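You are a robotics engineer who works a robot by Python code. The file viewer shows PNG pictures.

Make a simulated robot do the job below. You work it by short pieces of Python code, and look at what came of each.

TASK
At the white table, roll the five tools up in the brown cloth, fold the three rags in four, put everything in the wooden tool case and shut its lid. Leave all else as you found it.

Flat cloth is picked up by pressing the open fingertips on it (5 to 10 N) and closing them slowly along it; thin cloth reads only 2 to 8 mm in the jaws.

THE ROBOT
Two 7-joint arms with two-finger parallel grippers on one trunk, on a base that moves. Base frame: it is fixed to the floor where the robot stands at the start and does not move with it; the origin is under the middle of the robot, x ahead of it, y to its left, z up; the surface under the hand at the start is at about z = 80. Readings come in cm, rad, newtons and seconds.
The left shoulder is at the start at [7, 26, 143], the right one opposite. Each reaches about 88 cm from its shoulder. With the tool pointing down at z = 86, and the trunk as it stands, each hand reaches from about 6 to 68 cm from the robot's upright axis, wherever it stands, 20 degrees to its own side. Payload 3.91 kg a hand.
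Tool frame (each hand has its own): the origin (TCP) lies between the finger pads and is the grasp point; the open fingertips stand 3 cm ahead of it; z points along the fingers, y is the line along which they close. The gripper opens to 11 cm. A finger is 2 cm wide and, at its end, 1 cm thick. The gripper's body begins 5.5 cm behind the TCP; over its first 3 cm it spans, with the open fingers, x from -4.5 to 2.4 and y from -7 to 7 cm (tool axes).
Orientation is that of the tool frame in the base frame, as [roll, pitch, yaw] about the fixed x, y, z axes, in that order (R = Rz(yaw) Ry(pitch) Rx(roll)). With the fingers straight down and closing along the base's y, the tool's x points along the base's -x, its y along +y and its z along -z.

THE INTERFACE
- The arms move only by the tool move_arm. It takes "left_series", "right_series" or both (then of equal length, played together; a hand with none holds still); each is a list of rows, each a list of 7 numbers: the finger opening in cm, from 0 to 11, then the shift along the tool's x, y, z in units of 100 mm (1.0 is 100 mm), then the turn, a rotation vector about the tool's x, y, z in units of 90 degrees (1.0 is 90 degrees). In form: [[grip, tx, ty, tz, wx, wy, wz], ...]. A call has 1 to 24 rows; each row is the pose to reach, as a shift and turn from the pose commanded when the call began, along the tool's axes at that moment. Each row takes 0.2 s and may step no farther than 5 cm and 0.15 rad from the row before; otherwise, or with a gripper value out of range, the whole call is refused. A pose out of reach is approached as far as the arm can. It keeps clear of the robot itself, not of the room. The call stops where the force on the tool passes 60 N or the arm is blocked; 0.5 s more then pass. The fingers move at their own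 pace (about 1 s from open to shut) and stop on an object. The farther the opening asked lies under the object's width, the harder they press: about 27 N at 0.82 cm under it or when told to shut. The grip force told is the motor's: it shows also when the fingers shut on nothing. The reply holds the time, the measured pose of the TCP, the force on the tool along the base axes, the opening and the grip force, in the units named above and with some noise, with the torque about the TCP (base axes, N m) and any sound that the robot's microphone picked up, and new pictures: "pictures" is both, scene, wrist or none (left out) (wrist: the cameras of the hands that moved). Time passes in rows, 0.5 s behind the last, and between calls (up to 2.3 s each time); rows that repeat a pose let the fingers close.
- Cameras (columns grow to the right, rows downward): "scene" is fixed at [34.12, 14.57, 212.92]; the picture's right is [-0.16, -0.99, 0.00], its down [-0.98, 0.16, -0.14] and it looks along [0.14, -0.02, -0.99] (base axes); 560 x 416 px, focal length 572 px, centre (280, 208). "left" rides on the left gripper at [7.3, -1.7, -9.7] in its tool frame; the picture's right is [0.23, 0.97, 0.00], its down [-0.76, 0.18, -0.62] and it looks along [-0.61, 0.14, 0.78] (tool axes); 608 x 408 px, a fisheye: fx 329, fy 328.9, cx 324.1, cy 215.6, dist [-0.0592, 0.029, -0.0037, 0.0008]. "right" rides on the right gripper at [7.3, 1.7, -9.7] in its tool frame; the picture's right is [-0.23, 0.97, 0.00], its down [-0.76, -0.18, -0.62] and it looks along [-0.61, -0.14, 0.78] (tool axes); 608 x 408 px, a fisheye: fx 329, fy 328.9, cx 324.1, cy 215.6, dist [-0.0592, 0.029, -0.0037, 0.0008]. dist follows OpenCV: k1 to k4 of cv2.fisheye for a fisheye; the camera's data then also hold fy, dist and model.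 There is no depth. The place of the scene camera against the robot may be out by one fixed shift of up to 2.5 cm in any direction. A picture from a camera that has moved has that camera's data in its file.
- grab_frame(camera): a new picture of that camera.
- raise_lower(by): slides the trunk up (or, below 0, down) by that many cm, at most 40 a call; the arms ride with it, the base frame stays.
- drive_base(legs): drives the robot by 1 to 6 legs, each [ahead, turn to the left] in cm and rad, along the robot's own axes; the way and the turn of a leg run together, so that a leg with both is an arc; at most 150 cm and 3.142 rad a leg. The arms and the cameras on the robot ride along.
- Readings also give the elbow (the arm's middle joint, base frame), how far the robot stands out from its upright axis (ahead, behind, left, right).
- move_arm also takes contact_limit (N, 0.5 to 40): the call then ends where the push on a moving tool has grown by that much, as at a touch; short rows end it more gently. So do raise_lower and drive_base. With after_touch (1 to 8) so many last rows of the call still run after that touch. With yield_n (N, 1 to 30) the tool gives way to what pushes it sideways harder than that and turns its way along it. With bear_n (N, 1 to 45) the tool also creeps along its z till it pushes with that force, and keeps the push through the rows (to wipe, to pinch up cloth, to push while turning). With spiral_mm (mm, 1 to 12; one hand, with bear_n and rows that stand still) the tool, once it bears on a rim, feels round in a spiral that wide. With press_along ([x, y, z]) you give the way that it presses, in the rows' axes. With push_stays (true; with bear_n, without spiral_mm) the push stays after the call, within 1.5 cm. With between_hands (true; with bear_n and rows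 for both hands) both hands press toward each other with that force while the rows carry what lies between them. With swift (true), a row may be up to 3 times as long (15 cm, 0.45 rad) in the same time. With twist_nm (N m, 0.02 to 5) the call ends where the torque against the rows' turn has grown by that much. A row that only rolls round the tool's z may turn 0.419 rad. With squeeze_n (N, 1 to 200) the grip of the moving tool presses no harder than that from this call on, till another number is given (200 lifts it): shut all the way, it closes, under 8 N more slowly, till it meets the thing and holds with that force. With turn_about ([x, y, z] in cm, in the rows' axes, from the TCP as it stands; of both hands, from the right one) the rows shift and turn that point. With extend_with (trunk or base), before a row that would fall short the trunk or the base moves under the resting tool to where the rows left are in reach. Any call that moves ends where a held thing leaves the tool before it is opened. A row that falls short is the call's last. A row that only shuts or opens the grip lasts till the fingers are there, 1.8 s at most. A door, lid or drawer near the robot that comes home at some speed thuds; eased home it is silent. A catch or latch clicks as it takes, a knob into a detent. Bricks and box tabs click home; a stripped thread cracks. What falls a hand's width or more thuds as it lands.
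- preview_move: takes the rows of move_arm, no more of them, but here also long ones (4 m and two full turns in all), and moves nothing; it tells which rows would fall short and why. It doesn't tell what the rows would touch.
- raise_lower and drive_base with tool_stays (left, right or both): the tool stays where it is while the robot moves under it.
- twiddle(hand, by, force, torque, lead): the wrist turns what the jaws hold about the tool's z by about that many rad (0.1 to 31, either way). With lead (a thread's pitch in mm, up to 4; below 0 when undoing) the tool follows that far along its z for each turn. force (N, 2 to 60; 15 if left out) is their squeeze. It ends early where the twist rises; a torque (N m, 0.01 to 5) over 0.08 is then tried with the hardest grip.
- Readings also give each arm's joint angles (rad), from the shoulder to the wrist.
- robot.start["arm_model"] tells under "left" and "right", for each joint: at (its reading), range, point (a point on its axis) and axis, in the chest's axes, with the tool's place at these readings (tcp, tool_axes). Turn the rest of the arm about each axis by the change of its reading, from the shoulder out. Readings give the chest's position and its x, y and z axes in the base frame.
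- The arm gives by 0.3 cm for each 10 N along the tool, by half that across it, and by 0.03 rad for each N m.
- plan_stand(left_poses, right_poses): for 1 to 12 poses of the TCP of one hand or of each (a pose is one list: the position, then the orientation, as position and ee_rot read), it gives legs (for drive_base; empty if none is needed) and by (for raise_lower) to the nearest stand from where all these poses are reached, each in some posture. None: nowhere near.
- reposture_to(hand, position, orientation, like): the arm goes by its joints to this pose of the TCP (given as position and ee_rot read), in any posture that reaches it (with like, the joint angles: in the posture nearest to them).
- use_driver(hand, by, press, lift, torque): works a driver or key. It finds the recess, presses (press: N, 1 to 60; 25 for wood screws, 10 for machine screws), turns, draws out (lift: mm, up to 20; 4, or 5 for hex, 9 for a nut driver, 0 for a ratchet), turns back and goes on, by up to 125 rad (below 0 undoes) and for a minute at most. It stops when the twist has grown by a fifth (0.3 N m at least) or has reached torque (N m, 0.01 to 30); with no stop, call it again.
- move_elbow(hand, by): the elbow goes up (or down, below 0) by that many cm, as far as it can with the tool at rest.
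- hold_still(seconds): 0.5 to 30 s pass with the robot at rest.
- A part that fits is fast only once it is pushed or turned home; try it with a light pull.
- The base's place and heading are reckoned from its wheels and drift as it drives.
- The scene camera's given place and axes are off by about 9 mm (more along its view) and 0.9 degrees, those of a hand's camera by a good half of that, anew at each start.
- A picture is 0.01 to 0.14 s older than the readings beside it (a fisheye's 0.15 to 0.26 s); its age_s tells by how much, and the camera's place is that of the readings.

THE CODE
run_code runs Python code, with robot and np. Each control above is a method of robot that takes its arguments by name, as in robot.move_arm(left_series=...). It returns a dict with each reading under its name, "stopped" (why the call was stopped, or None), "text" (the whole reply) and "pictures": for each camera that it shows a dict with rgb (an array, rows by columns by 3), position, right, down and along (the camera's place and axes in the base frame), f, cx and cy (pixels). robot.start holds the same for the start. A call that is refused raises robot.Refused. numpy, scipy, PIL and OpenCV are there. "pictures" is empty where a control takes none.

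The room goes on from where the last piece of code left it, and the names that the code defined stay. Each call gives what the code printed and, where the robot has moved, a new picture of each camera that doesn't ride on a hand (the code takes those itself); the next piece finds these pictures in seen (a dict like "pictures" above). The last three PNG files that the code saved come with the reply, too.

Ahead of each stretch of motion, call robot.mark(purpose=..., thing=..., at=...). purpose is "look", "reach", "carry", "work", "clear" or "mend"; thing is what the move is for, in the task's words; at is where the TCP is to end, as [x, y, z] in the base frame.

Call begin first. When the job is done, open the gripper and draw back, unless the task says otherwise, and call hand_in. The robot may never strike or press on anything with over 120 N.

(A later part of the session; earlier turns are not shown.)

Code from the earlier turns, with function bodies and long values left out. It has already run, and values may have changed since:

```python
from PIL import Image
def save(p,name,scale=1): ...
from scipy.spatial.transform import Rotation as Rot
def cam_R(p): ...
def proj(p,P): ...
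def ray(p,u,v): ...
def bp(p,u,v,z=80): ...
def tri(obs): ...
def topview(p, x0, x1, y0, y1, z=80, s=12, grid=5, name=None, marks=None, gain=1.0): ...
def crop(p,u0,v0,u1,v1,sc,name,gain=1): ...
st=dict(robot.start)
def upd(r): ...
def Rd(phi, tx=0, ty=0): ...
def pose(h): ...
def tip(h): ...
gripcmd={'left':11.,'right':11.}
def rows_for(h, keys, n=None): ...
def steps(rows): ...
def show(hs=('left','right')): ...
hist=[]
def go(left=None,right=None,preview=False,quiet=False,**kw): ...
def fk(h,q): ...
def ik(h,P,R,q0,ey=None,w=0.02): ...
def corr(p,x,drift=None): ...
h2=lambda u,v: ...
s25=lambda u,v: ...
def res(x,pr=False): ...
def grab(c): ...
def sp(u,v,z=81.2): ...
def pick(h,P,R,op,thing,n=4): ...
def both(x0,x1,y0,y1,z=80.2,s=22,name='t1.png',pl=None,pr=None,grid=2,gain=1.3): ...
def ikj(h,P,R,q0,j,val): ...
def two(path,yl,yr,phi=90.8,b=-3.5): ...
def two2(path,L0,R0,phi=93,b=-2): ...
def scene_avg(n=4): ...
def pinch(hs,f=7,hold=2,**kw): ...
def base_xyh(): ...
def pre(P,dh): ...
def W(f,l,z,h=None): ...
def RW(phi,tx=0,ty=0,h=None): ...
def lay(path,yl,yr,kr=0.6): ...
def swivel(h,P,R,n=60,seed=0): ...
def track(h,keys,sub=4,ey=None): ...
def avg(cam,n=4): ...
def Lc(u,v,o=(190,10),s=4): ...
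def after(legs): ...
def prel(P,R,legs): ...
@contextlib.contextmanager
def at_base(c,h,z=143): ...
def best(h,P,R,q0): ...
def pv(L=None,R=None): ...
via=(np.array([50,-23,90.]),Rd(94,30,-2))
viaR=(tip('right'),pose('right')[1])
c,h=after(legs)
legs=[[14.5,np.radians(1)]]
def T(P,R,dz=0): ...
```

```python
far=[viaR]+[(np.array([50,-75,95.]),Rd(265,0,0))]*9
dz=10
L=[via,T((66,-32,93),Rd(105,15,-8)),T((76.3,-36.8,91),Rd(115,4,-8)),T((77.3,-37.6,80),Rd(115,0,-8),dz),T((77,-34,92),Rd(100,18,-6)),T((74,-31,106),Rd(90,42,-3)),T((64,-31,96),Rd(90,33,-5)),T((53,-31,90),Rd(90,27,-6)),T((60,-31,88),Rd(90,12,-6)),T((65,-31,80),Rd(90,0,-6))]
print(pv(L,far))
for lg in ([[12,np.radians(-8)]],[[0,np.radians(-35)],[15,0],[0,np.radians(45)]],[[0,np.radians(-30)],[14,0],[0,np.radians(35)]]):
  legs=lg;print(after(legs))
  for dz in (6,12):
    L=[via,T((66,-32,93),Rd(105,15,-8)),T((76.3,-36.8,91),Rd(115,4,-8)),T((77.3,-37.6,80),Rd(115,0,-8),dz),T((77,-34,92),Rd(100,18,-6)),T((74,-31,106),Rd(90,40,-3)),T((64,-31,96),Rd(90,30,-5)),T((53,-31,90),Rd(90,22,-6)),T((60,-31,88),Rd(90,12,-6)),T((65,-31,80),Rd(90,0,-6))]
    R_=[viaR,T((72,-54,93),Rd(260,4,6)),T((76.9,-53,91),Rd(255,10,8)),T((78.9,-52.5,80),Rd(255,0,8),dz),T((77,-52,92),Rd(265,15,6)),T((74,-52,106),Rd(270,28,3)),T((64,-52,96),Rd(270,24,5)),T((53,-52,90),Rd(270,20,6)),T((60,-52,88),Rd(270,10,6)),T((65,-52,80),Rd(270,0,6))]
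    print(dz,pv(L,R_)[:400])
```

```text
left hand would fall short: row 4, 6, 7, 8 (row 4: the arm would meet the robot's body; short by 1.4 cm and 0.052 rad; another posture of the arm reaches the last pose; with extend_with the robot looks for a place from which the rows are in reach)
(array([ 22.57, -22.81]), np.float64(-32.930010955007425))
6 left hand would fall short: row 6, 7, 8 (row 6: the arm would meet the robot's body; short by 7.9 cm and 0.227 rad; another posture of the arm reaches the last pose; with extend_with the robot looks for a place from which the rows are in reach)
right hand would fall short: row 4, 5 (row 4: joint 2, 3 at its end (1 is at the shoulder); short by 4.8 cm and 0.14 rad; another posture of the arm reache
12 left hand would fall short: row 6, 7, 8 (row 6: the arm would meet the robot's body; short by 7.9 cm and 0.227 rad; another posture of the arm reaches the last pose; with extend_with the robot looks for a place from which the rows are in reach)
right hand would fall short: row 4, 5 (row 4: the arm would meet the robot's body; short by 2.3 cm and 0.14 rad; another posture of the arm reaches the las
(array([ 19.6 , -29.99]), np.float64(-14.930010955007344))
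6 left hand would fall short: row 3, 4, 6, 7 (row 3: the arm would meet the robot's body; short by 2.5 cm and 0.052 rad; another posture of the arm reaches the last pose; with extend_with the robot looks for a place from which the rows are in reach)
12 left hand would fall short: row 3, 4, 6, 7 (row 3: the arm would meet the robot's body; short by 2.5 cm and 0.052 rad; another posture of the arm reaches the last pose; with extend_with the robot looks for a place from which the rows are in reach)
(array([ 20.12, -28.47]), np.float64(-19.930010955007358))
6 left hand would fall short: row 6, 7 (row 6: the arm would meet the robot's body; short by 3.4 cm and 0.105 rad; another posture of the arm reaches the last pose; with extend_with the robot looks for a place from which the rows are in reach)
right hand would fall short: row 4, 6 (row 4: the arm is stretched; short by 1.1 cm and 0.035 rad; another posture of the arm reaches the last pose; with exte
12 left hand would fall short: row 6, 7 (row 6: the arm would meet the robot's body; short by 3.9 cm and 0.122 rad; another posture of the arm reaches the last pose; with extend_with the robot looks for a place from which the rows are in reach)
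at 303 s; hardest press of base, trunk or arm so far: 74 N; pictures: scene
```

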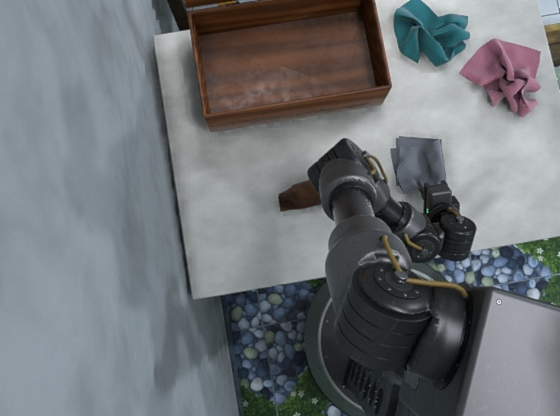

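```python
S=scene_avg()
tp=np.array([[89,-30,82.]])
c=[]
for i,p in enumerate(hist):
    if p['cam']=='scene': continue
    uv=proj(p,tp)[0];d=np.linalg.norm(tp[0]-p['position'])
    if 30<uv[0]<580 and 20<uv[1]<290 and (tp[0]-p['position'])@p['along']>0: c.append((round(d,1),i,np.round(uv),np.round(p['position'])))
c.sort(key=lambda x:x[0]);print(c[:25])
ims=[]
def cr(p,P,r,sz=560,gain=1.5):
    uv=proj(p,np.array([P],float))[0];u,v=int(uv[0]),int(uv[1]);a=np.pad(p['rgb'],((r,r),(r,r),(0,0)))[v:v+2*r,u:u+2*r]
    a=(255*(a/255.)**(1/gain)).astype(np.uint8);return np.array(Image.fromarray(a).resize((sz,sz),Image.BICUBIC))
La=dict(hist[176]);La['rgb']=np.mean([hist[i]['rgb'] for i in range(173,177)],0).astype(np.uint8)
Image.fromarray(np.hstack([cr(S,tp[0],48),cr(La,tp[0],85)])).save('t1.png')
```

```text
[(np.float64(37.6), 167, array([414., 176.]), array([ 62., -13., 103.])), (np.float64(37.6), 173, array([414., 176.]), array([ 62., -13., 103.])), (np.float64(37.6), 174, array([414., 176.]), array([ 62., -13., 103.])), (np.float64(37.6), 175, array([414., 176.]), array([ 62., -13., 103.])), (np.float64(37.6), 176, array([414., 176.]), array([ 62., -13., 103.])), (np.float64(38.6), 4, array([374., 179.]), array([ 62., -31., 109.])), (np.float64(41.0), 148, array([580., 261.]), array([ 57., -12., 101.])), (np.float64(48.4), 33, array([ 38., 109.]), array([ 47., -27., 106.])), (np.float64(48.9), 178, array([497., 184.]), array([ 44., -13.,  90.])), (np.float64(48.9), 179, array([497., 184.]), array([ 44., -13.,  90.])), (np.float64(48.9), 180, array([497., 184.]), array([ 44., -13.,  90.])), (np.float64(48.9), 181, array([497., 184.]), array([ 44., -13.,  90.])), (np.float64(50.2), 1, array([275., 256.]), array([ 49., -15., 109.])), (np.float64(50.3), 138, array([354.,  70.]),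 array([ 58., -12., 117.])), (np.float64(54.0), 139, array([265., 169.]), array([ 52., -45., 118.])), (np.float64(54.1), 145, array([ 58., 242.]), array([ 41., -46., 101.])), (np.float64(54.8), 47, array([467., 255.]), array([ 48.,  -3., 107.])), (np.float64(55.7), 144, array([565., 200.]), array([ 41., -10., 101.]))]
at 303 s; hardest press of base, trunk or arm so far: 74 N; pictures: t1.png
```

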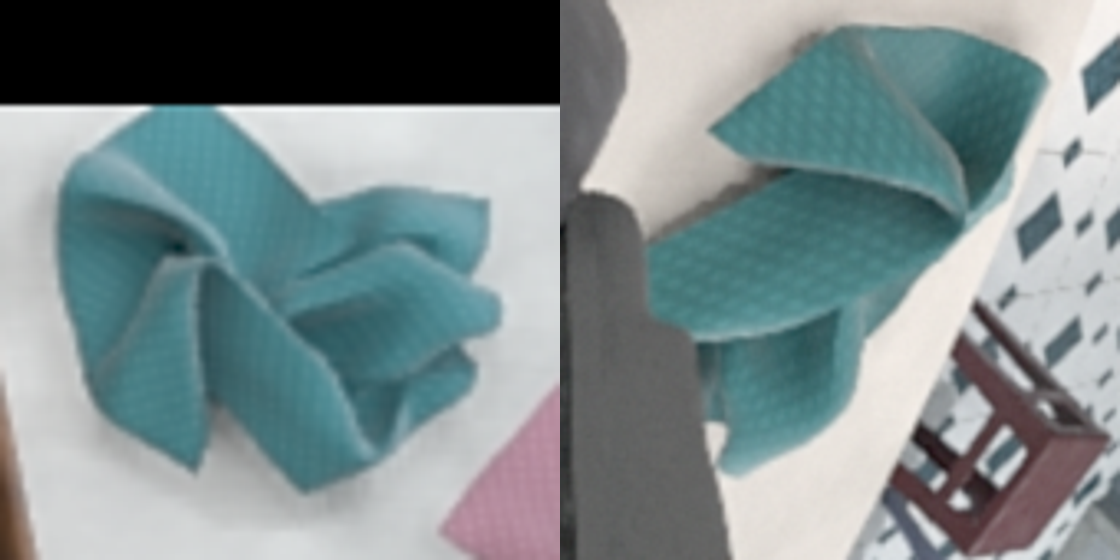

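```python
def mir(P,R):
    c,h=base_xyh();Q=Rot.from_euler('z',h,degrees=True).as_matrix();M=Q@np.diag([1,-1,1])@Q.T;o=np.array([*c,0])
    return M@(np.array(P,float)-o)+o,M@R@np.diag([1,-1,1])
def short(t):
    return ' | '.join(l.split('(')[0].replace('hand would fall short','')+(l.split('(')[1][:75] if '(' in l else '') for l in t.split('\n'))
farL=[via]+[(np.array([45,-5,95.]),Rd(90,25,0))]*12
for lg in ([[0,np.radians(-35)],[15,0],[0,np.radians(45)]],[[0,np.radians(-30)],[15,0],[0,np.radians(37)]],[[14.5,np.radians(5)]],[[14.5,np.radians(0)]]):
  legs=lg;print(after(legs))
  for dz in (0,8):
    L=[T((66,-32,93),Rd(105,8,-8)),T((76.3,-36.8,91),Rd(115,8,-8),dz),T((77.3,-37.6,80),Rd(115,0,-8),dz),T((77,-34,92),Rd(100,15,-6),dz),T((74,-31,106),Rd(90,25,-3),dz),T((64,-31,96),Rd(90,20,-5),dz),T((53,-31,90),Rd(90,12,-8),dz),T((60,-31,88),Rd(90,6,-8),dz),T((65,-31,80),Rd(90,0,-6),dz)]
    R_=[T((72,-54,93),Rd(260,4,6)),T((76.9,-53,91),Rd(255,10,8),dz),T((78.9,-52.5,80),Rd(255,0,8),dz),T((77,-52,92),Rd(265,15,6),dz),T((74,-52,106),Rd(270,28,3),dz),T((64,-52,96),Rd(270,24,5),dz),T((53,-52,90),Rd(270,12,6),dz),T((60,-52,88),Rd(270,6,6),dz),T((65,-52,80),Rd(270,0,6),dz)]
    print(dz,'L(mirror):',short(pv(farL[:10],[viaR]+[mir(*x) for x in L])));print(dz,'R:',short(pv(farL[:10],[viaR]+R_)))
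```

```text
(array([ 19.6 , -29.99]), np.float64(-14.930010955007344))
0 L(mirror): every row is in reach
0 R: right : row 4 row 4: joint 3 at its end 
8 L(mirror): every row is in reach
8 R: right : row 6, 7, 8, 9, 10 row 6: the arm would meet the robot's body; short by 14.2 cm and 0.262 rad;
(array([ 20.7 , -29.29]), np.float64(-17.930010955007482))
0 L(mirror): every row is in reach
0 R: right : row 4, 5 row 4: joint 3 at its end 
8 L(mirror): every row is in reach
8 R: right : row 6, 7, 8, 9, 10 row 6: the arm would meet the robot's body; short by 14.2 cm and 0.262 rad;
(array([ 25.48, -22.54]), np.float64(-19.930010955007358))
0 L(mirror): every row is in reach
0 R: right : row 4 row 4: joint 3 at its end 
8 L(mirror): every row is in reach
8 R: every row is in reach
(array([ 25.23, -23.12]), np.float64(-24.930010955007365))
0 L(mirror): every row is in reach
0 R: right : row 4 row 4: joint 3 at its end 
8 L(mirror): every row is in reach
8 R: every row is in reach
at 303 s; hardest press of base, trunk or arm so far: 74 N; pictures: scene
```

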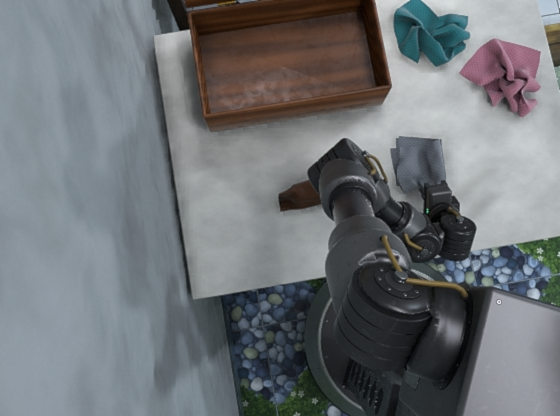

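```python
legs=[[14.5,np.radians(5)]]
PL,RL=T((76.3,-36.8,99),Rd(115,6,-8));PR,RR=T((77.3,-53,99),Rd(255,7,8));print(PL,PR)
qs,e,el=ik('left',np.array([50,-21.5,91.5])-3*Rd(92,36,0)[:,2],Rd(92,36,0),np.array(st['left_joint angles']));print(qs,e,el)
for q0 in ([1.5,0.1,-2.0,1.5,-1.0,-0.3,2.1],[1.2,0.2,-1.6,1.5,-1.3,-0.6,1.9]):
    qe,e,el=ik('left',PL-3*RL[:,2],RL,np.array(q0));print('end',qe,e,el)
    for s_ in np.linspace(0,1,9):
        p,R,pts=fk('left',qs+(qe-qs)*s_);print(round(s_,2),np.round(p+3*R[:,2],1),'z-axis',np.round(R[:,2],2),'x',np.round(R[:,0],2),'elb',np.round(pts[3]))
```

```text
[ 61.47 -35.64  99.  ] [ 61.05 -51.87  99.  ]
[ 0.85  0.27 -2.17  1.99  0.68 -1.9   0.29] 1.4011451079836988e-05 [ 56.79  -0.55 117.07]
end [ 1.47  0.12 -1.97  1.54 -1.04 -0.22  2.19] 2.2349904608863466e-06 [ 64.16 -10.68 137.91]
0.0 [ 50.  -21.5  91.5] z-axis [ 0.59 -0.   -0.81] x [-0.03  1.   -0.02] elb [ 57.  -1. 117.]
0.12 [ 53.1 -28.5  93.1] z-axis [ 0.64 -0.23 -0.74] x [ 0.06  0.97 -0.24] elb [ 58.  -2. 119.]
0.25 [ 54.8 -34.4  94.5] z-axis [ 0.61 -0.41 -0.68] x [ 0.15  0.9  -0.41] elb [ 60.  -4. 121.]
0.38 [ 55.6 -38.9  95.3] z-axis [ 0.52 -0.54 -0.66] x [ 0.21  0.83 -0.51] elb [ 61.  -5. 124.]
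0.5 [ 56.2 -41.6  95.6] z-axis [ 0.41 -0.59 -0.69] x [ 0.2   0.8  -0.56] elb [ 62.  -6. 127.]
0.62 [ 57.  -42.4  95.6] z-axis [ 0.31 -0.57 -0.76] x [ 0.14  0.82 -0.55] elb [ 63.  -8. 129.]
0.75 [ 58.2 -41.5  95.8] z-axis [ 0.22 -0.48 -0.85] x [ 0.03  0.87 -0.49] elb [ 64.  -9. 132.]
0.88 [ 59.8 -39.1  96.8] z-axis [ 0.15 -0.33 -0.93] x [-0.13  0.93 -0.35] elb [ 64. -10. 135.]
1.0 [ 61.5 -35.6  99. ] z-axis [ 0.09 -0.15 -0.98] x [-0.33  0.93 -0.17] elb [ 64. -11. 138.]
end [ 1.22  0.17 -1.52  1.47 -1.37 -0.45  2.01] 4.123124225521955e-06 [ 63.    -8.34 130.05]
0.0 [ 50.  -21.5  91.5] z-axis [ 0.59 -0.   -0.81] x [-0.03  1.   -0.02] elb [ 57.  -1. 117.]
0.12 [ 53.2 -28.3  93. ] z-axis [ 0.65 -0.19 -0.74] x [ 0.05  0.98 -0.21] elb [ 58.  -2. 118.]
0.25 [ 55.4 -34.   94.4] z-axis [ 0.64 -0.35 -0.69] x [ 0.13  0.93 -0.35] elb [ 59.  -3. 120.]
0.38 [ 56.9 -38.3  95.3] z-axis [ 0.58 -0.45 -0.67] x [ 0.17  0.88 -0.44] elb [ 60.  -4. 121.]
0.5 [ 58.1 -41.1  95.7] z-axis [ 0.5  -0.51 -0.7 ] x [ 0.17  0.85 -0.49] elb [ 60.  -5. 123.]
0.62 [ 59.2 -42.1  95.9] z-axis [ 0.41 -0.5  -0.77] x [ 0.11  0.86 -0.5 ] elb [ 61.  -6. 125.]
0.75 [ 60.2 -41.4  96.2] z-axis [ 0.31 -0.43 -0.85] x [ 0.    0.89 -0.45] elb [ 62.  -7. 126.]
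0.88 [ 61.1 -39.2  97.1] z-axis [ 0.2  -0.31 -0.93] x [-0.15  0.93 -0.34] elb [ 62.  -8. 128.]
1.0 [ 61.5 -35.6  99. ] z-axis [ 0.09 -0.15 -0.98] x [-0.33  0.93 -0.17] elb [ 63.  -8. 130.]
at 303 s; hardest press of base, trunk or arm so far: 74 N; pictures: none, as the robot has not moved
```

```python
tl=tip('left')
KL=[(1,None,None,2.2),(2,None,None,2.2),(4,tl+[-2.8,0,1.3],None,2.4),(6,np.array([49,-20.8,86.5]),Rd(91,39,0),3.5),(8,np.array([50,-21.5,91.5]),Rd(92,36,0),4.4)]
KR=[(2,None,None,4.4),(8,PR+[-0.5,-3,0],RR,4.4)]
r=go(left=KL,right=KR,preview=True)
if 'every row is in reach' in r['text']:
    robot.mark(purpose='clear',thing='grey rag',at=[48.2,-21.5,94])
    go(left=KL,right=KR)
    Lp=avg('left');save(Lp,'l.png',1.5)
    qe,e,el=ik('left',PL-3*RL[:,2],RL,np.array([1.5,0.1,-2.0,1.5,-1.0,-0.3,2.1]))
    robot.mark(purpose='reach',thing='pink rag',at=list(PL-3*RL[:,2]))
    r=upd(robot.reposture_to(hand='left',position=list(map(float,PL-3*RL[:,2])),orientation=list(map(float,Rot.from_matrix(RL).as_euler('xyz'))),like=list(map(float,qe))))
    print(r['text'])
    S=scene_avg();crop(S,330,60,530,220,5,'s.png',1.3)
```

```text
8 rows [(np.float64(2.9), np.float64(0.028)), (np.float64(1.43), np.float64(0.074))] every row is in reach
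t 305.5 8 rows; stopped: None ["left joints allow a turn about the tool's z of: [0.0, -2.793]", "right joints allow a turn about the tool's z of: [2.443, -4.189]", 'hardest press of base, trunk or arm so far: 74 N', 'stops so far: 1'] wall 4s
left tip [ 49.97 -21.51  91.55] F [0.1, -0.4, -0.2] open 4.43 grip 0.0 q [ 0.82  0.29 -2.12  1.99  0.61 -1.9   0.31] elb [56.5, 0.2, 116.6]
right tip [ 60.57 -54.89  99.01] F [0.1, 0.3, -0.5] open 4.29 grip 0.1 q [ 1.44  0.32 -1.91  1.29 -0.99  0.02  0.9 ] elb [36.6, -67.1, 137.3]
time: 308.0
left_position: [61.26, -35.2, 101.95]
left_ee_rot: [3.103, 0.171, 1.92]
left_force: [-0.2, -0.2, -0.5]
left_wrist_torque: [0.01, -0.03, 0.01]
left_opening: 4.43
left_grasp_force: 0.1
left_joint angles: [1.496, 0.11, -2.011, 1.548, -1.007, -0.199, 2.213]
left_elbow: [64.1, -11.0, 138.6]
right_position: [60.14, -55.28, 101.97]
right_ee_rot: [-3.056, 0.166, -1.913]
right_force: [0.1, 0.2, 0.0]
right_wrist_torque: [-0.03, 0.02, 0.0]
right_opening: 4.29
right_grasp_force: 0.1
right_joint angles: [1.447, 0.321, -1.909, 1.295, -0.993, 0.023, 0.906]
right_elbow: [36.6, -67.2, 137.2]
trunk travel left (down, up): [-94.0, 0.0]
robot x, y, heading: [11.96, -16.62, -0.433]
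stands out: [65.0, 28.0, 34.0, 43.0]
chest position: [12.08, -17.03, 142.79]
chest axes: [[0.9068, -0.4215, -0.0002], [0.4215, 0.9068, 0.0002], [0.0001, -0.0003, 1.0]]
hardest press of base, trunk or arm so far: 74 N
stops so far: 1
at 308 s; hardest press of base, trunk or arm so far: 74 N; pictures: scene, l.png, s.png
```

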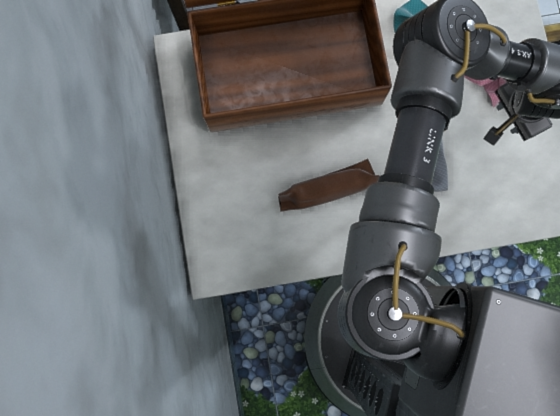

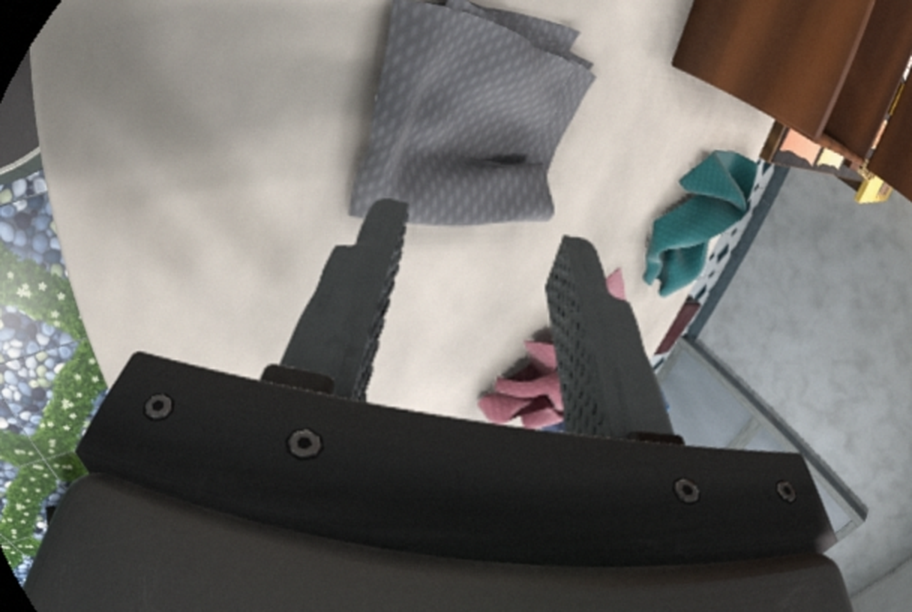

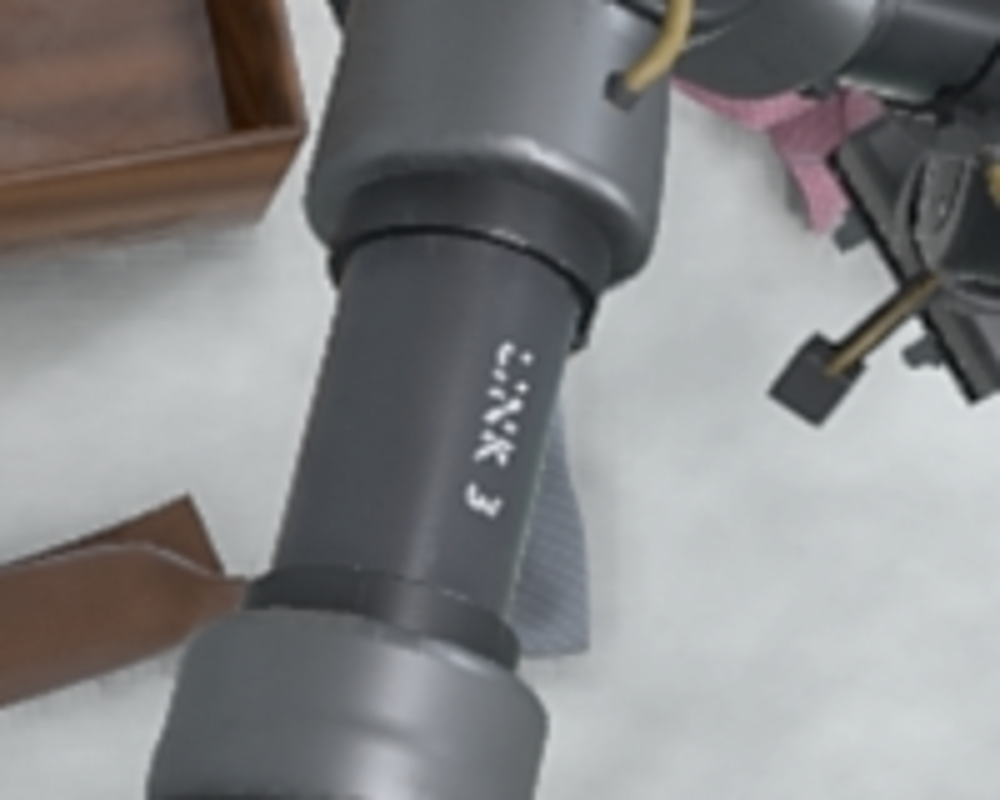

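```python
L1=Lp
dz=8
L=[T((76.8,-37.2,86),Rd(115,3,-8),dz),T((77.3,-37.6,80),Rd(115,0,-8),dz),T((77,-34,92),Rd(100,12,-6),dz),T((74,-31,106),Rd(90,20,-3),dz),T((64,-31,96),Rd(90,15,-5),dz),T((53,-31,90),Rd(90,10,-8),dz),T((60,-31,88),Rd(90,6,-8),dz),T((65,-31,80),Rd(90,0,-6),dz)]
R_=[T((78.3,-52.7,86),Rd(255,3,8),dz),T((78.9,-52.5,80),Rd(255,0,8),dz),T((77,-52,92),Rd(265,15,6),dz),T((74,-52,106),Rd(270,25,3),dz),T((64,-52,96),Rd(270,20,5),dz),T((53,-52,90),Rd(270,12,6),dz),T((60,-52,88),Rd(270,6,6),dz),T((65,-52,80),Rd(270,0,6),dz)]
t=pv(L,R_);print(t)
if 'every row is in reach' in t:
    robot.mark(purpose='reach',thing='pink rag',at=[76,-36.4,94])
    r=upd(robot.drive_base(legs=[[14.5,float(np.radians(5))]]));print(r['text'])
    if not r['stopped']:
        r=upd(robot.raise_lower(by=-8));print(r['stopped']);show(['left','right']);print(base_xyh())
        Lp=avg('left');Rp=avg('right');both(62,92,-60,-26,s=17,pl=Lp,pr=Rp);save(Lp,'l.png',1.5);save(Rp,'r.png',1.5)
```

```text
every row is in reach
time: 309.9
left_position: [75.91, -36.38, 101.8]
left_ee_rot: [3.103, 0.171, 2.002]
left_force: [-0.3, 0.1, -0.3]
left_wrist_torque: [-0.03, -0.04, 0.01]
left_opening: 4.43
left_grasp_force: 0.1
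left_joint angles: [1.494, 0.108, -2.011, 1.546, -1.007, -0.201, 2.21]
left_elbow: [76.6, -12.0, 138.6]
right_position: [76.52, -56.45, 101.85]
right_ee_rot: [-3.058, 0.166, -1.829]
right_force: [0.2, 0.1, -0.3]
right_wrist_torque: [-0.03, 0.02, 0.0]
right_opening: 4.29
right_grasp_force: 0.0
right_joint angles: [1.447, 0.321, -1.909, 1.293, -0.993, 0.023, 0.906]
right_elbow: [53.9, -70.3, 137.2]
trunk travel left (down, up): [-93.8, 0.2]
robot x, y, heading: [25.05, -22.5, -0.353]
stands out: [65.0, 28.0, 34.0, 43.0]
chest position: [25.45, -22.43, 142.79]
chest axes: [[0.9394, -0.3427, -0.0019], [0.3427, 0.9394, -0.0002], [0.0019, -0.0005, 1.0]]
hardest press of base, trunk or arm so far: 74 N
stops so far: 1
None
left tip [ 76.01 -36.78  91.04] F [0.1, -0.1, -0.3] open 4.43 grip 0.1 q [ 1.49  0.11 -2.01  1.55 -1.01 -0.2   2.21] elb [76.6, -12.0, 130.6]
right tip [ 76.7  -56.02  91.05] F [0.0, 0.4, -0.4] open 4.29 grip 0.1 q [ 1.44  0.32 -1.91  1.29 -0.99  0.02  0.9 ] elb [53.9, -70.3, 129.3]
(array([ 25.18, -22.36]), np.float64(-20.053104748248288))
at 311 s; hardest press of base, trunk or arm so far: 74 N; pictures: scene, t1.png, l.png, r.png
```

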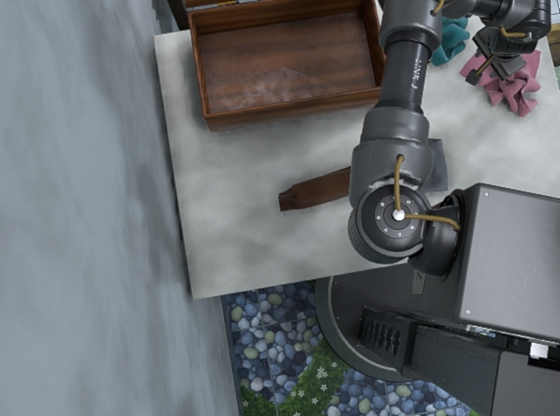

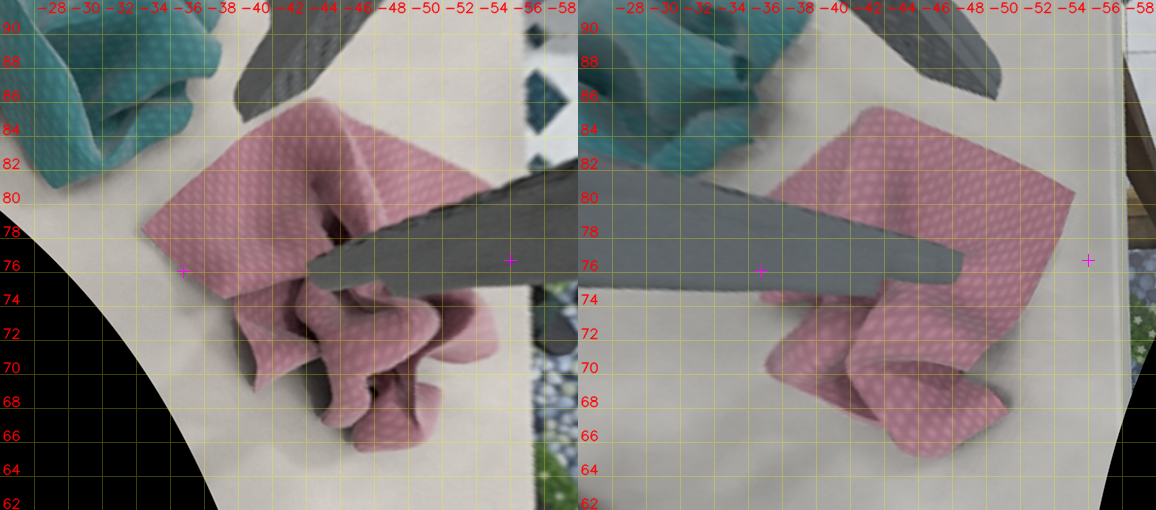

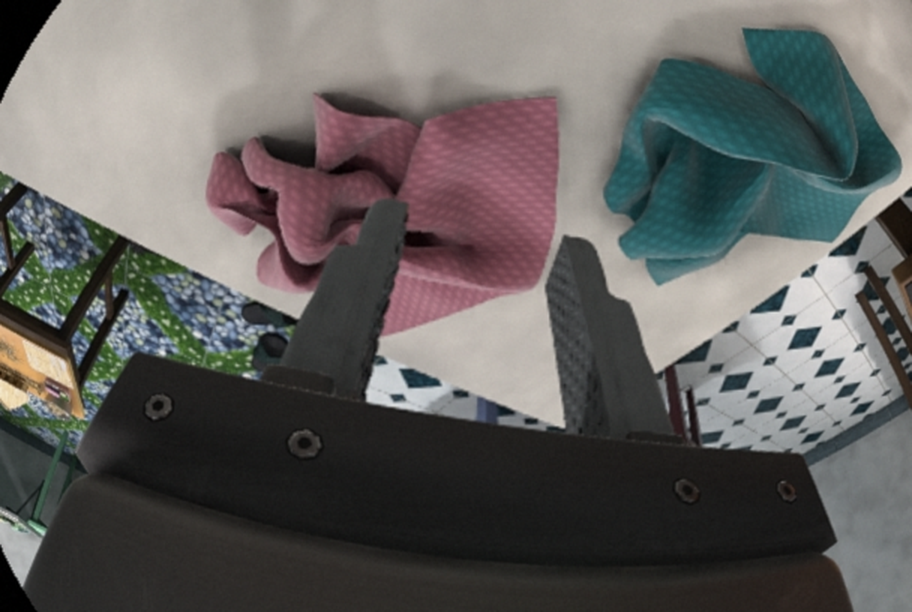

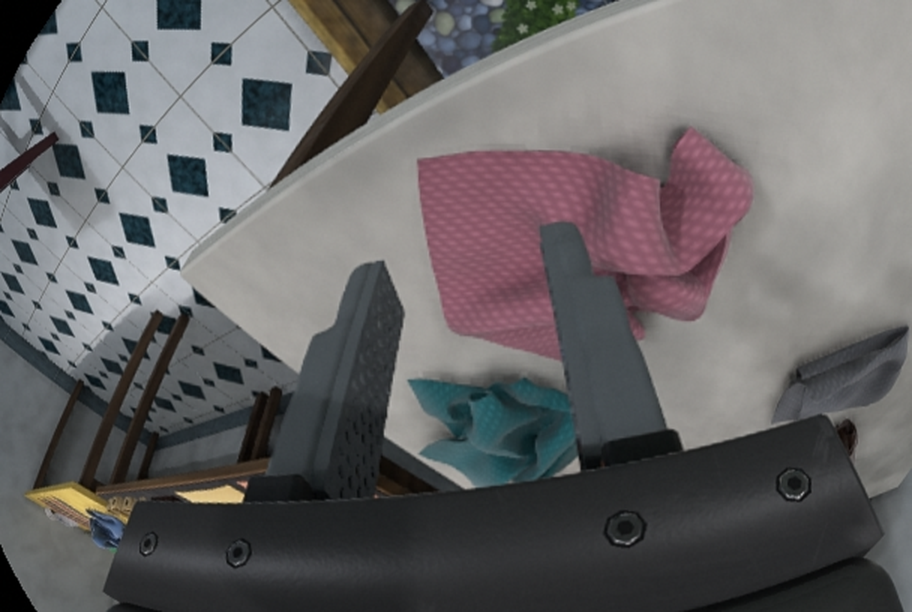

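```python
print('shoes?',bp(Lp,265/1.5,330/1.5,5))
def Rl(phi,inw=0,fw=0):
    # lean about the closing axis (fingers away from the camera side), then toward world +x
    return Rot.from_rotvec(np.radians([0,-fw,0])).as_matrix()@Rd(phi)@Rot.from_rotvec(np.radians([0,-inw,0])).as_matrix()
pA=bp(Lp,556.5/1.5,96.5/1.5,80.15);pB=bp(Rp,418/1.5,159/1.5,80.15);print(pA,pB)
cL=pA[:2]+2.7*np.array([-0.75,-0.66])+1.7*np.array([0.66,-0.75]);cR=pB[:2]+2.7*np.array([-0.92,0.39])+1.7*np.array([0.39,0.92]);print(cL,cR)
RL=Rl(129,7);RR=Rl(250,7);print(RL[:,2],RR[:,2])
KL=[(3,np.r_[cL,84.0],RL,4.5),(6,np.r_[cL,80.5],RL,4.5)];KR=[(3,np.r_[cR,84.0],RR,4.5),(6,np.r_[cR,80.5],RR,4.5)]
r=go(left=KL,right=KR,preview=True)
if 'every row is in reach' in r['text']:
    robot.mark(purpose='reach',thing='pink rag',at=[cL[0],cL[1],83])
    go(left=KL,right=KR)
    Lp=grab('left');Rp=grab('right');both(70,88,-60,-30,s=19,pl=Lp,pr=Rp)
```

```text
shoes? [  84.1  -165.61    5.  ]
[ 78.6  -34.28  80.15] [ 80.64 -55.19  80.15]
[ 77.7  -37.34] [ 78.81 -52.57]
[ 0.08 -0.09 -0.99] [ 0.04  0.11 -0.99]
6 rows [(np.float64(2.84), np.float64(0.11)), (np.float64(3.29), np.float64(0.055))] every row is in reach
t 313.1 6 rows; stopped: None ["left joints allow a turn about the tool's z of: [5.411, -2.793]", "right joints allow a turn about the tool's z of: [4.712, -4.189]", 'hardest press of base, trunk or arm so far: 74 N', 'stops so far: 1'] wall 2s
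left tip [ 77.75 -37.28  80.38] F [-0.3, 0.2, 0.0] open 4.43 grip 0.0 q [ 1.28  0.01 -2.06  1.13 -0.91 -0.14  2.19] elb [73.5, -14.9, 122.5]
right tip [ 78.8  -52.55  80.49] F [0.0, 0.2, 0.0] open 4.58 grip 0.1 q [ 1.24  0.01 -2.01  0.7  -0.95  0.19  0.79] elb [56.9, -59.2, 121.5]
at 313 s; hardest press of base, trunk or arm so far: 74 N; pictures: scene, t1.png
```

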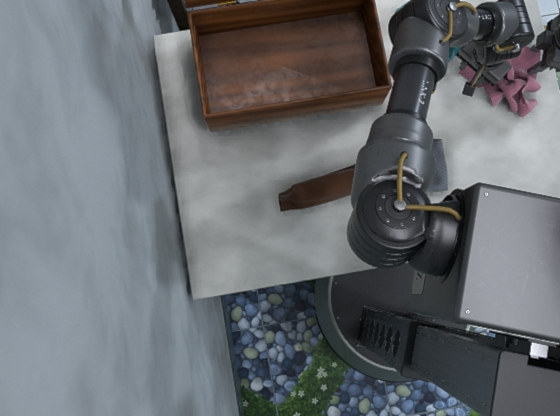

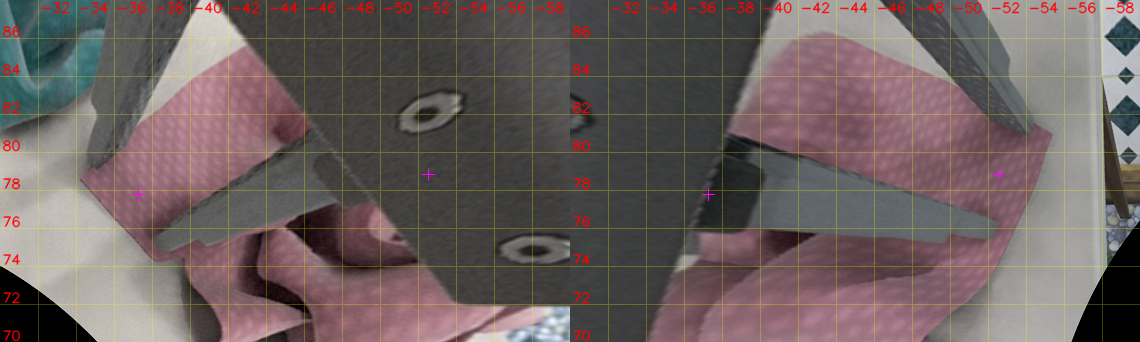

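```python
pinch(['left','right'],f=7,hold=2)
Lp=grab('left');Rp=grab('right')
Image.fromarray(np.hstack([cr(Lp,tip('left'),110),cr(Rp,tip('right'),110)])).save('t1.png')
```

```text
t 322.3 None [] wall 22
left tip [ 77.71 -37.41  80.27] F [-1.5, -0.7, 6.6] open 0.5 grip 3.4 q [ 1.27  0.   -2.05  1.11 -0.91 -0.14  2.18] elb [73.4, -14.9, 122.2]
right tip [ 78.86 -52.5   80.3 ] F [-0.6, -0.3, 7.0] open 0.26 grip 26.2 q [ 1.23 -0.01 -2.02  0.65 -0.95  0.21  0.78] elb [57.0, -58.3, 121.1]
at 322 s; hardest press of base, trunk or arm so far: 74 N; pictures: scene, t1.png
```

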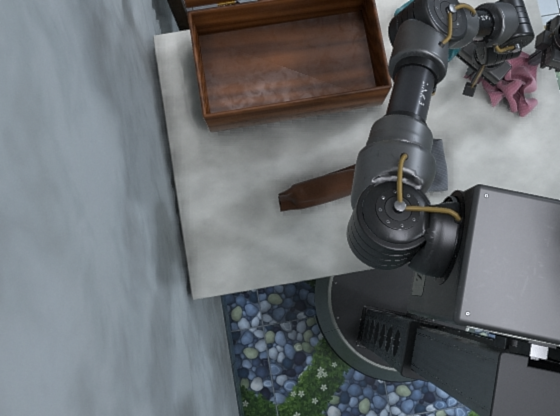

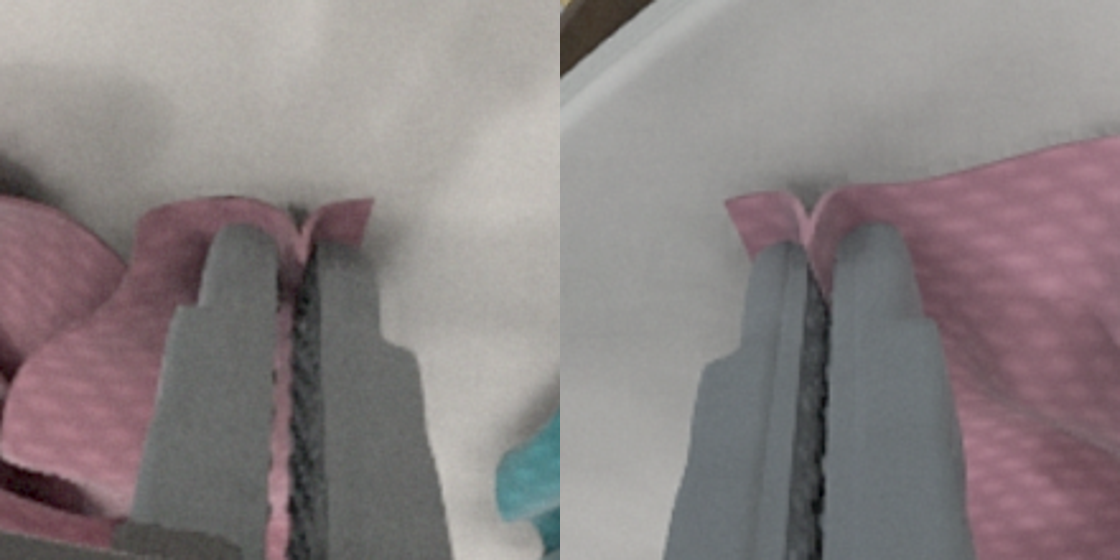

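```python
a,b=tip('left'),tip('right')
KL=[(1,a+[0,0,1.5],None,0),(4,np.array([76.3,-35.6,90]),Rl(112,6,5),0),(8,np.array([73.5,-33,102]),Rl(95,5,13),0),(11,np.array([73,-32.2,108]),Rl(90,4,16),0)]
KR=[(1,b+[0,0,1.5],None,0),(4,np.array([76.8,-52.7,90]),Rl(258,6,7),0),(8,np.array([73.6,-52.7,102]),Rl(267,5,18),0),(11,np.array([73,-52.7,108]),Rl(270,4,24),0)]
r=go(left=KL,right=KR,preview=True)
if 'every row is in reach' in r['text']:
    robot.mark(purpose='work',thing='pink rag',at=[72.2,-32,111])
    go(left=KL,right=KR)
    Lp=avg('left',2);Rp=avg('right',2);save(Lp,'l.png',1.5);save(Rp,'r.png',1.5)
```

```text
11 rows [(np.float64(3.4), np.float64(0.13)), (np.float64(3.36), np.float64(0.073))] every row is in reach
t 325.0 11 rows; stopped: None ["left joints allow a turn about the tool's z of: [5.236, -0.698]", "right joints allow a turn about the tool's z of: [1.92, -4.189]", 'hardest press of base, trunk or arm so far: 74 N', 'stops so far: 1'] wall 8s
left tip [ 73.02 -32.26 107.68] F [-0.2, -0.4, -0.4] open 0.26 grip 26.9 q [ 1.92  0.09 -1.98  2.04 -1.22 -0.11  2.24] elb [74.8, -12.0, 146.6]
right tip [ 73.   -52.82 107.62] F [0.0, 0.4, -0.4] open 0.26 grip 27.6 q [ 1.71  0.49 -1.78  1.98 -1.14 -0.28  1.09] elb [50.1, -75.3, 139.0]
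at 325 s; hardest press of base, trunk or arm so far: 74 N; pictures: scene, l.png, r.png
```

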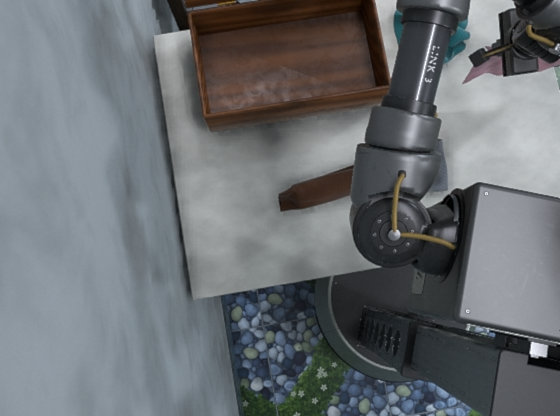

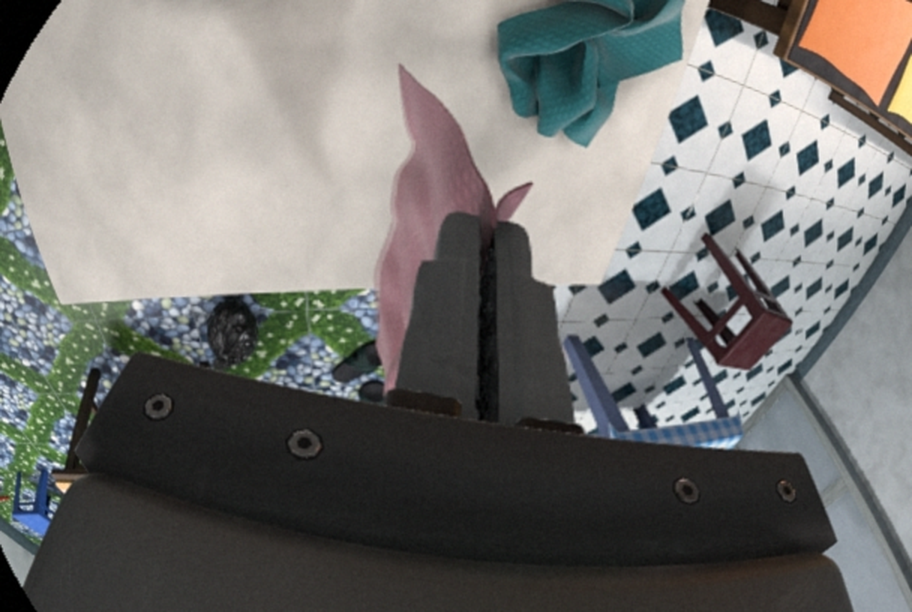

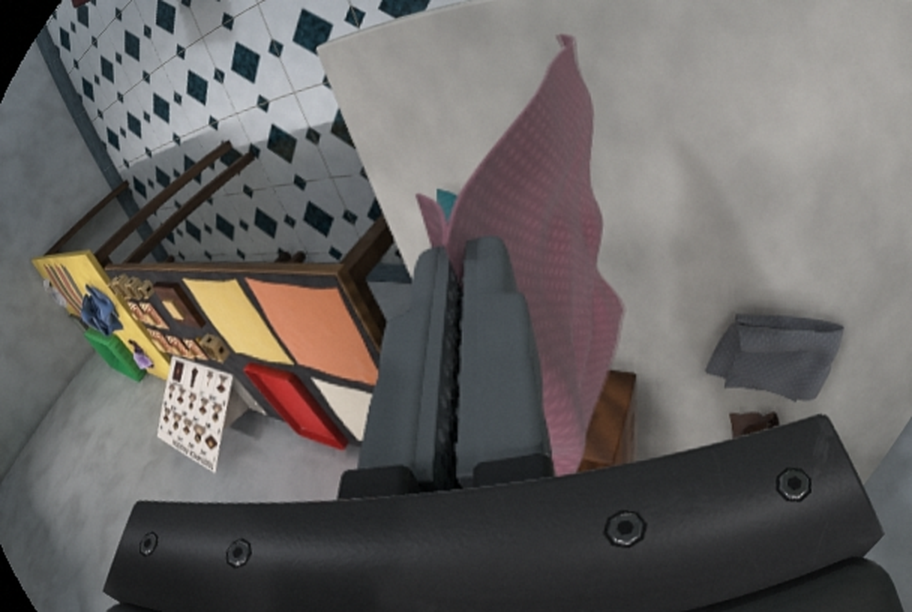

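```python
S=scene_avg()
print(tri([(Lp,400/1.5,65/1.5),(Rp,622/1.5,310/1.5)]),tri([(Lp,400/1.5,65/1.5),(S,463,83)]))
print(tri([(Lp,376/1.5,280/1.5),(Rp,562/1.5,36/1.5)]))
for z in (83,85,87): print(z,bp(Rp,562/1.5,36/1.5,z),proj(Lp,np.array([bp(Rp,562/1.5,36/1.5,z)]))*1.5)
Image.fromarray(np.hstack([cr(Lp,(72,-42,92),130),cr(Rp,(72,-47,92),150)])).save('t1.png')
```

```text
(array([ 73.02, -32.2 ,  87.04]), [np.float64(0.02), np.float64(0.02)]) (array([ 72.55, -31.52,  89.97]), [np.float64(0.05), np.float64(0.05)])
(array([ 75.07, -54.27,  82.88]), [np.float64(0.95), np.float64(0.95)])
83 [ 76.01 -54.34  83.  ] [[395.31 283.34]]
85 [ 75.47 -54.72  85.  ] [[391.97 300.31]]
87 [ 74.94 -55.1   87.  ] [[388.54 318.28]]
at 328 s; hardest press of base, trunk or arm so far: 74 N; pictures: t1.png
```

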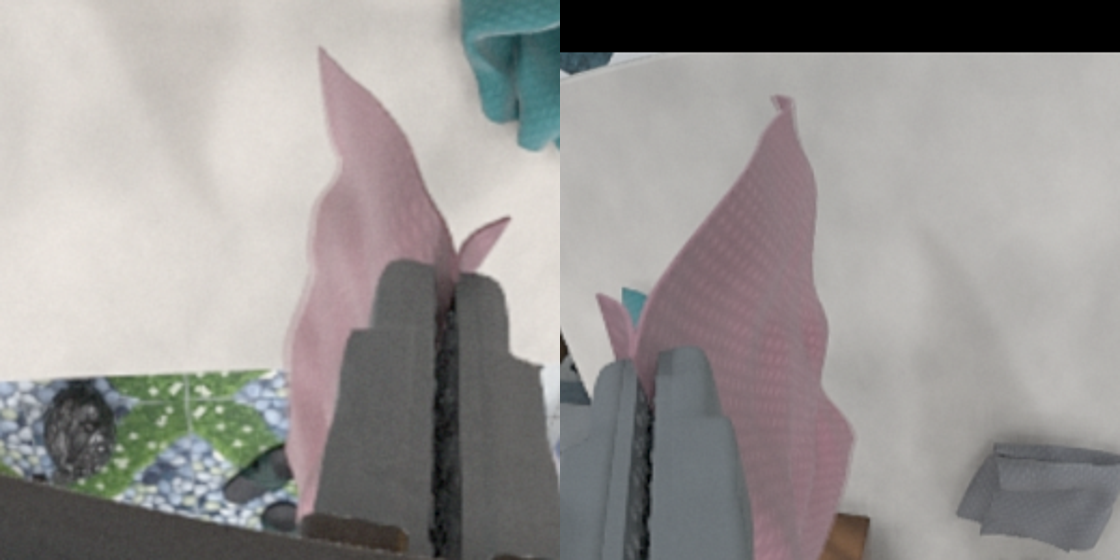

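```python
path=[(2,72.3,105.3,16,23),(4,69.3,101.3,15,20),(7,63,95.8,14,16),(10,56,91.7,12,13),(13,51.5,90,10,10)]
KL=[(t,np.array([x,-32.2,z]),Rl(90,4+t*0.25,a),0) for t,x,z,a,b in path]
KR=[(t,np.array([x,-52.7,z]),Rl(270,4,b),0) for t,x,z,a,b in path]
r=go(left=KL,right=KR,preview=True)
if 'every row is in reach' in r['text']:
    robot.mark(purpose='work',thing='pink rag',at=[51,-32,93])
    go(left=KL,right=KR)
    Lp=avg('left',2);Rp=avg('right',2);save(Lp,'l.png',1.5);save(Rp,'r.png',1.5);both(46,74,-60,-24,s=16,pl=Lp,pr=Rp)
```

```text
13 rows [(np.float64(2.84), np.float64(0.014)), (np.float64(2.82), np.float64(0.029))] every row is in reach
t 331.4 13 rows; stopped: None ["left joints allow a turn about the tool's z of: [5.76, -0.175]", "right joints allow a turn about the tool's z of: [1.745, -4.189]", 'hardest press of base, trunk or arm so far: 74 N', 'stops so far: 1'] wall 8s
left tip [ 51.42 -32.23  90.01] F [0.3, -0.1, -0.2] open 0.26 grip 27.1 q [ 1.46 -0.35 -2.19  2.15 -1.26 -0.58  2.84] elb [67.7, -26.4, 129.1]
right tip [ 51.48 -52.77  89.99] F [0.1, 0.0, 0.0] open 0.26 grip 26.8 q [ 1.35  0.59 -2.02  2.3  -1.1  -0.66  1.22] elb [46.3, -77.8, 126.3]
at 331 s; hardest press of base, trunk or arm so far: 74 N; pictures: scene, l.png, r.png, t1.png
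```

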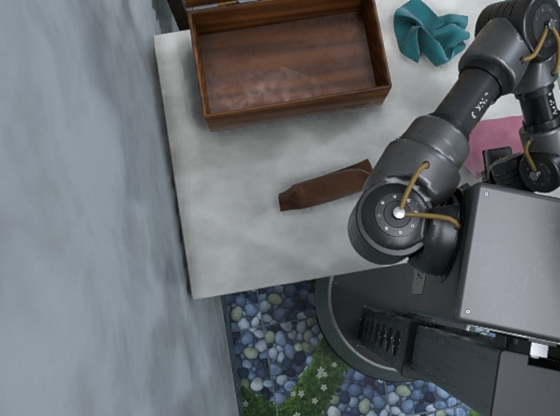

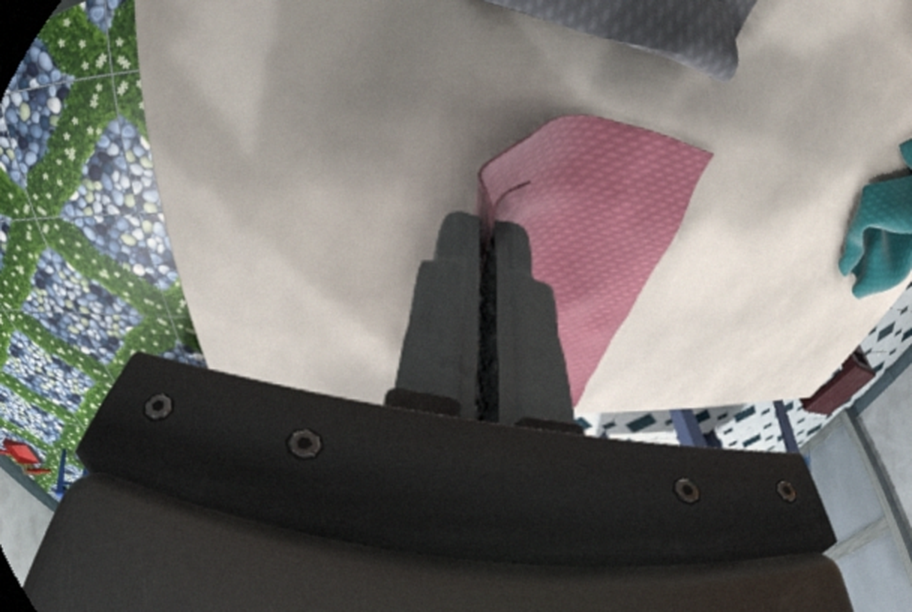

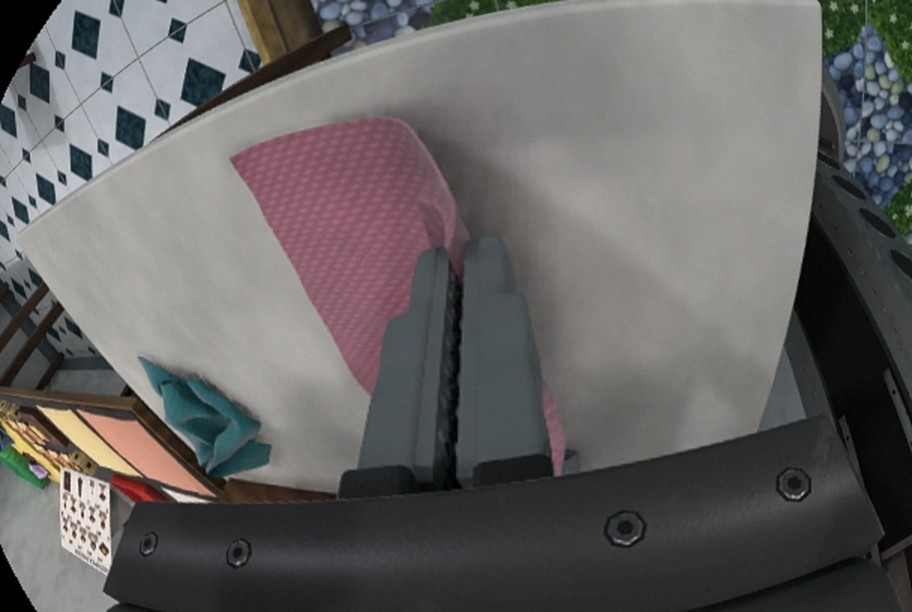

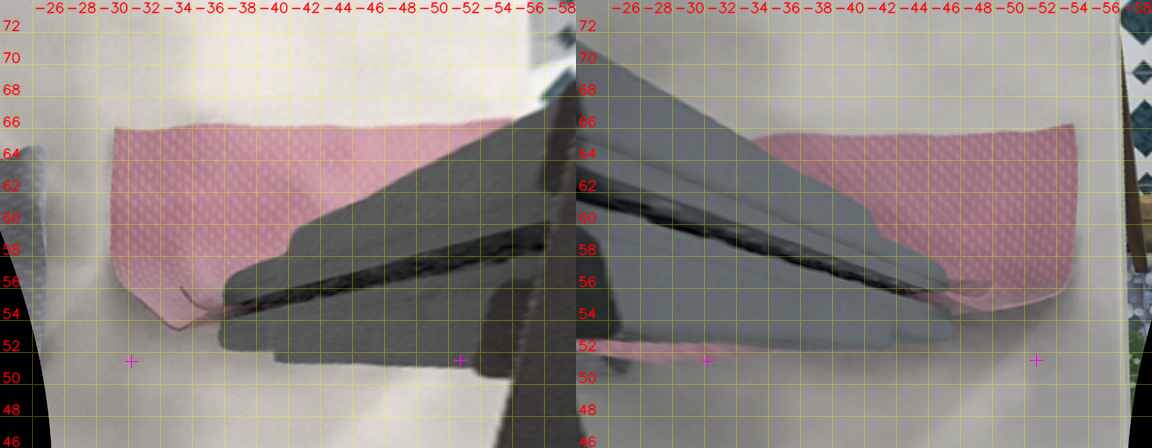

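```python
path=[(2,52.6,88.3,8),(4,55.2,86.9,5),(6,58.6,85.0,2),(8,61.0,82.6,0),(10,61.8,80.9,0)]
KL=[(t,np.array([x,-32.2-0.065*t,z]),Rl(90,7-0.3*t,a),0) for t,x,z,a in path]
KR=[(t,np.array([x+0.015*t,-52.7-0.07*t,z]),Rl(270,4,a),0) for t,x,z,a in path]
r=go(left=KL,right=KR,preview=True)
if 'every row is in reach' in r['text']:
    robot.mark(purpose='work',thing='pink rag',at=[61.8,-32.8,83.9])
    go(left=KL,right=KR)
    Lp=avg('left',2);Rp=avg('right',2);save(Lp,'l.png',1.5);save(Rp,'r.png',1.5);both(48,72,-60,-26,s=17,pl=Lp,pr=Rp)
```

```text
10 rows [(np.float64(2.03), np.float64(0.028)), (np.float64(2.04), np.float64(0.027))] every row is in reach
t 334.0 10 rows; stopped: None ["left joints allow a turn about the tool's z of: [5.061, -1.222]", "right joints allow a turn about the tool's z of: [2.443, -4.014]", 'hardest press of base, trunk or arm so far: 74 N', 'stops so far: 1'] wall 7s
left tip [ 61.82 -32.87  80.9 ] F [-0.8, 0.0, 0.3] open 0.26 grip 27.4 q [ 1.29  0.02 -2.15  1.69 -0.95 -0.38  1.98] elb [73.7, -14.4, 122.6]
right tip [ 61.94 -53.39  80.88] F [0.0, 0.3, 0.1] open 0.24 grip 27.1 q [ 1.25  0.4  -1.99  1.61 -0.98 -0.26  0.83] elb [50.5, -72.1, 122.5]
at 334 s; hardest press of base, trunk or arm so far: 74 N; pictures: scene, l.png, r.png, t1.png
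```

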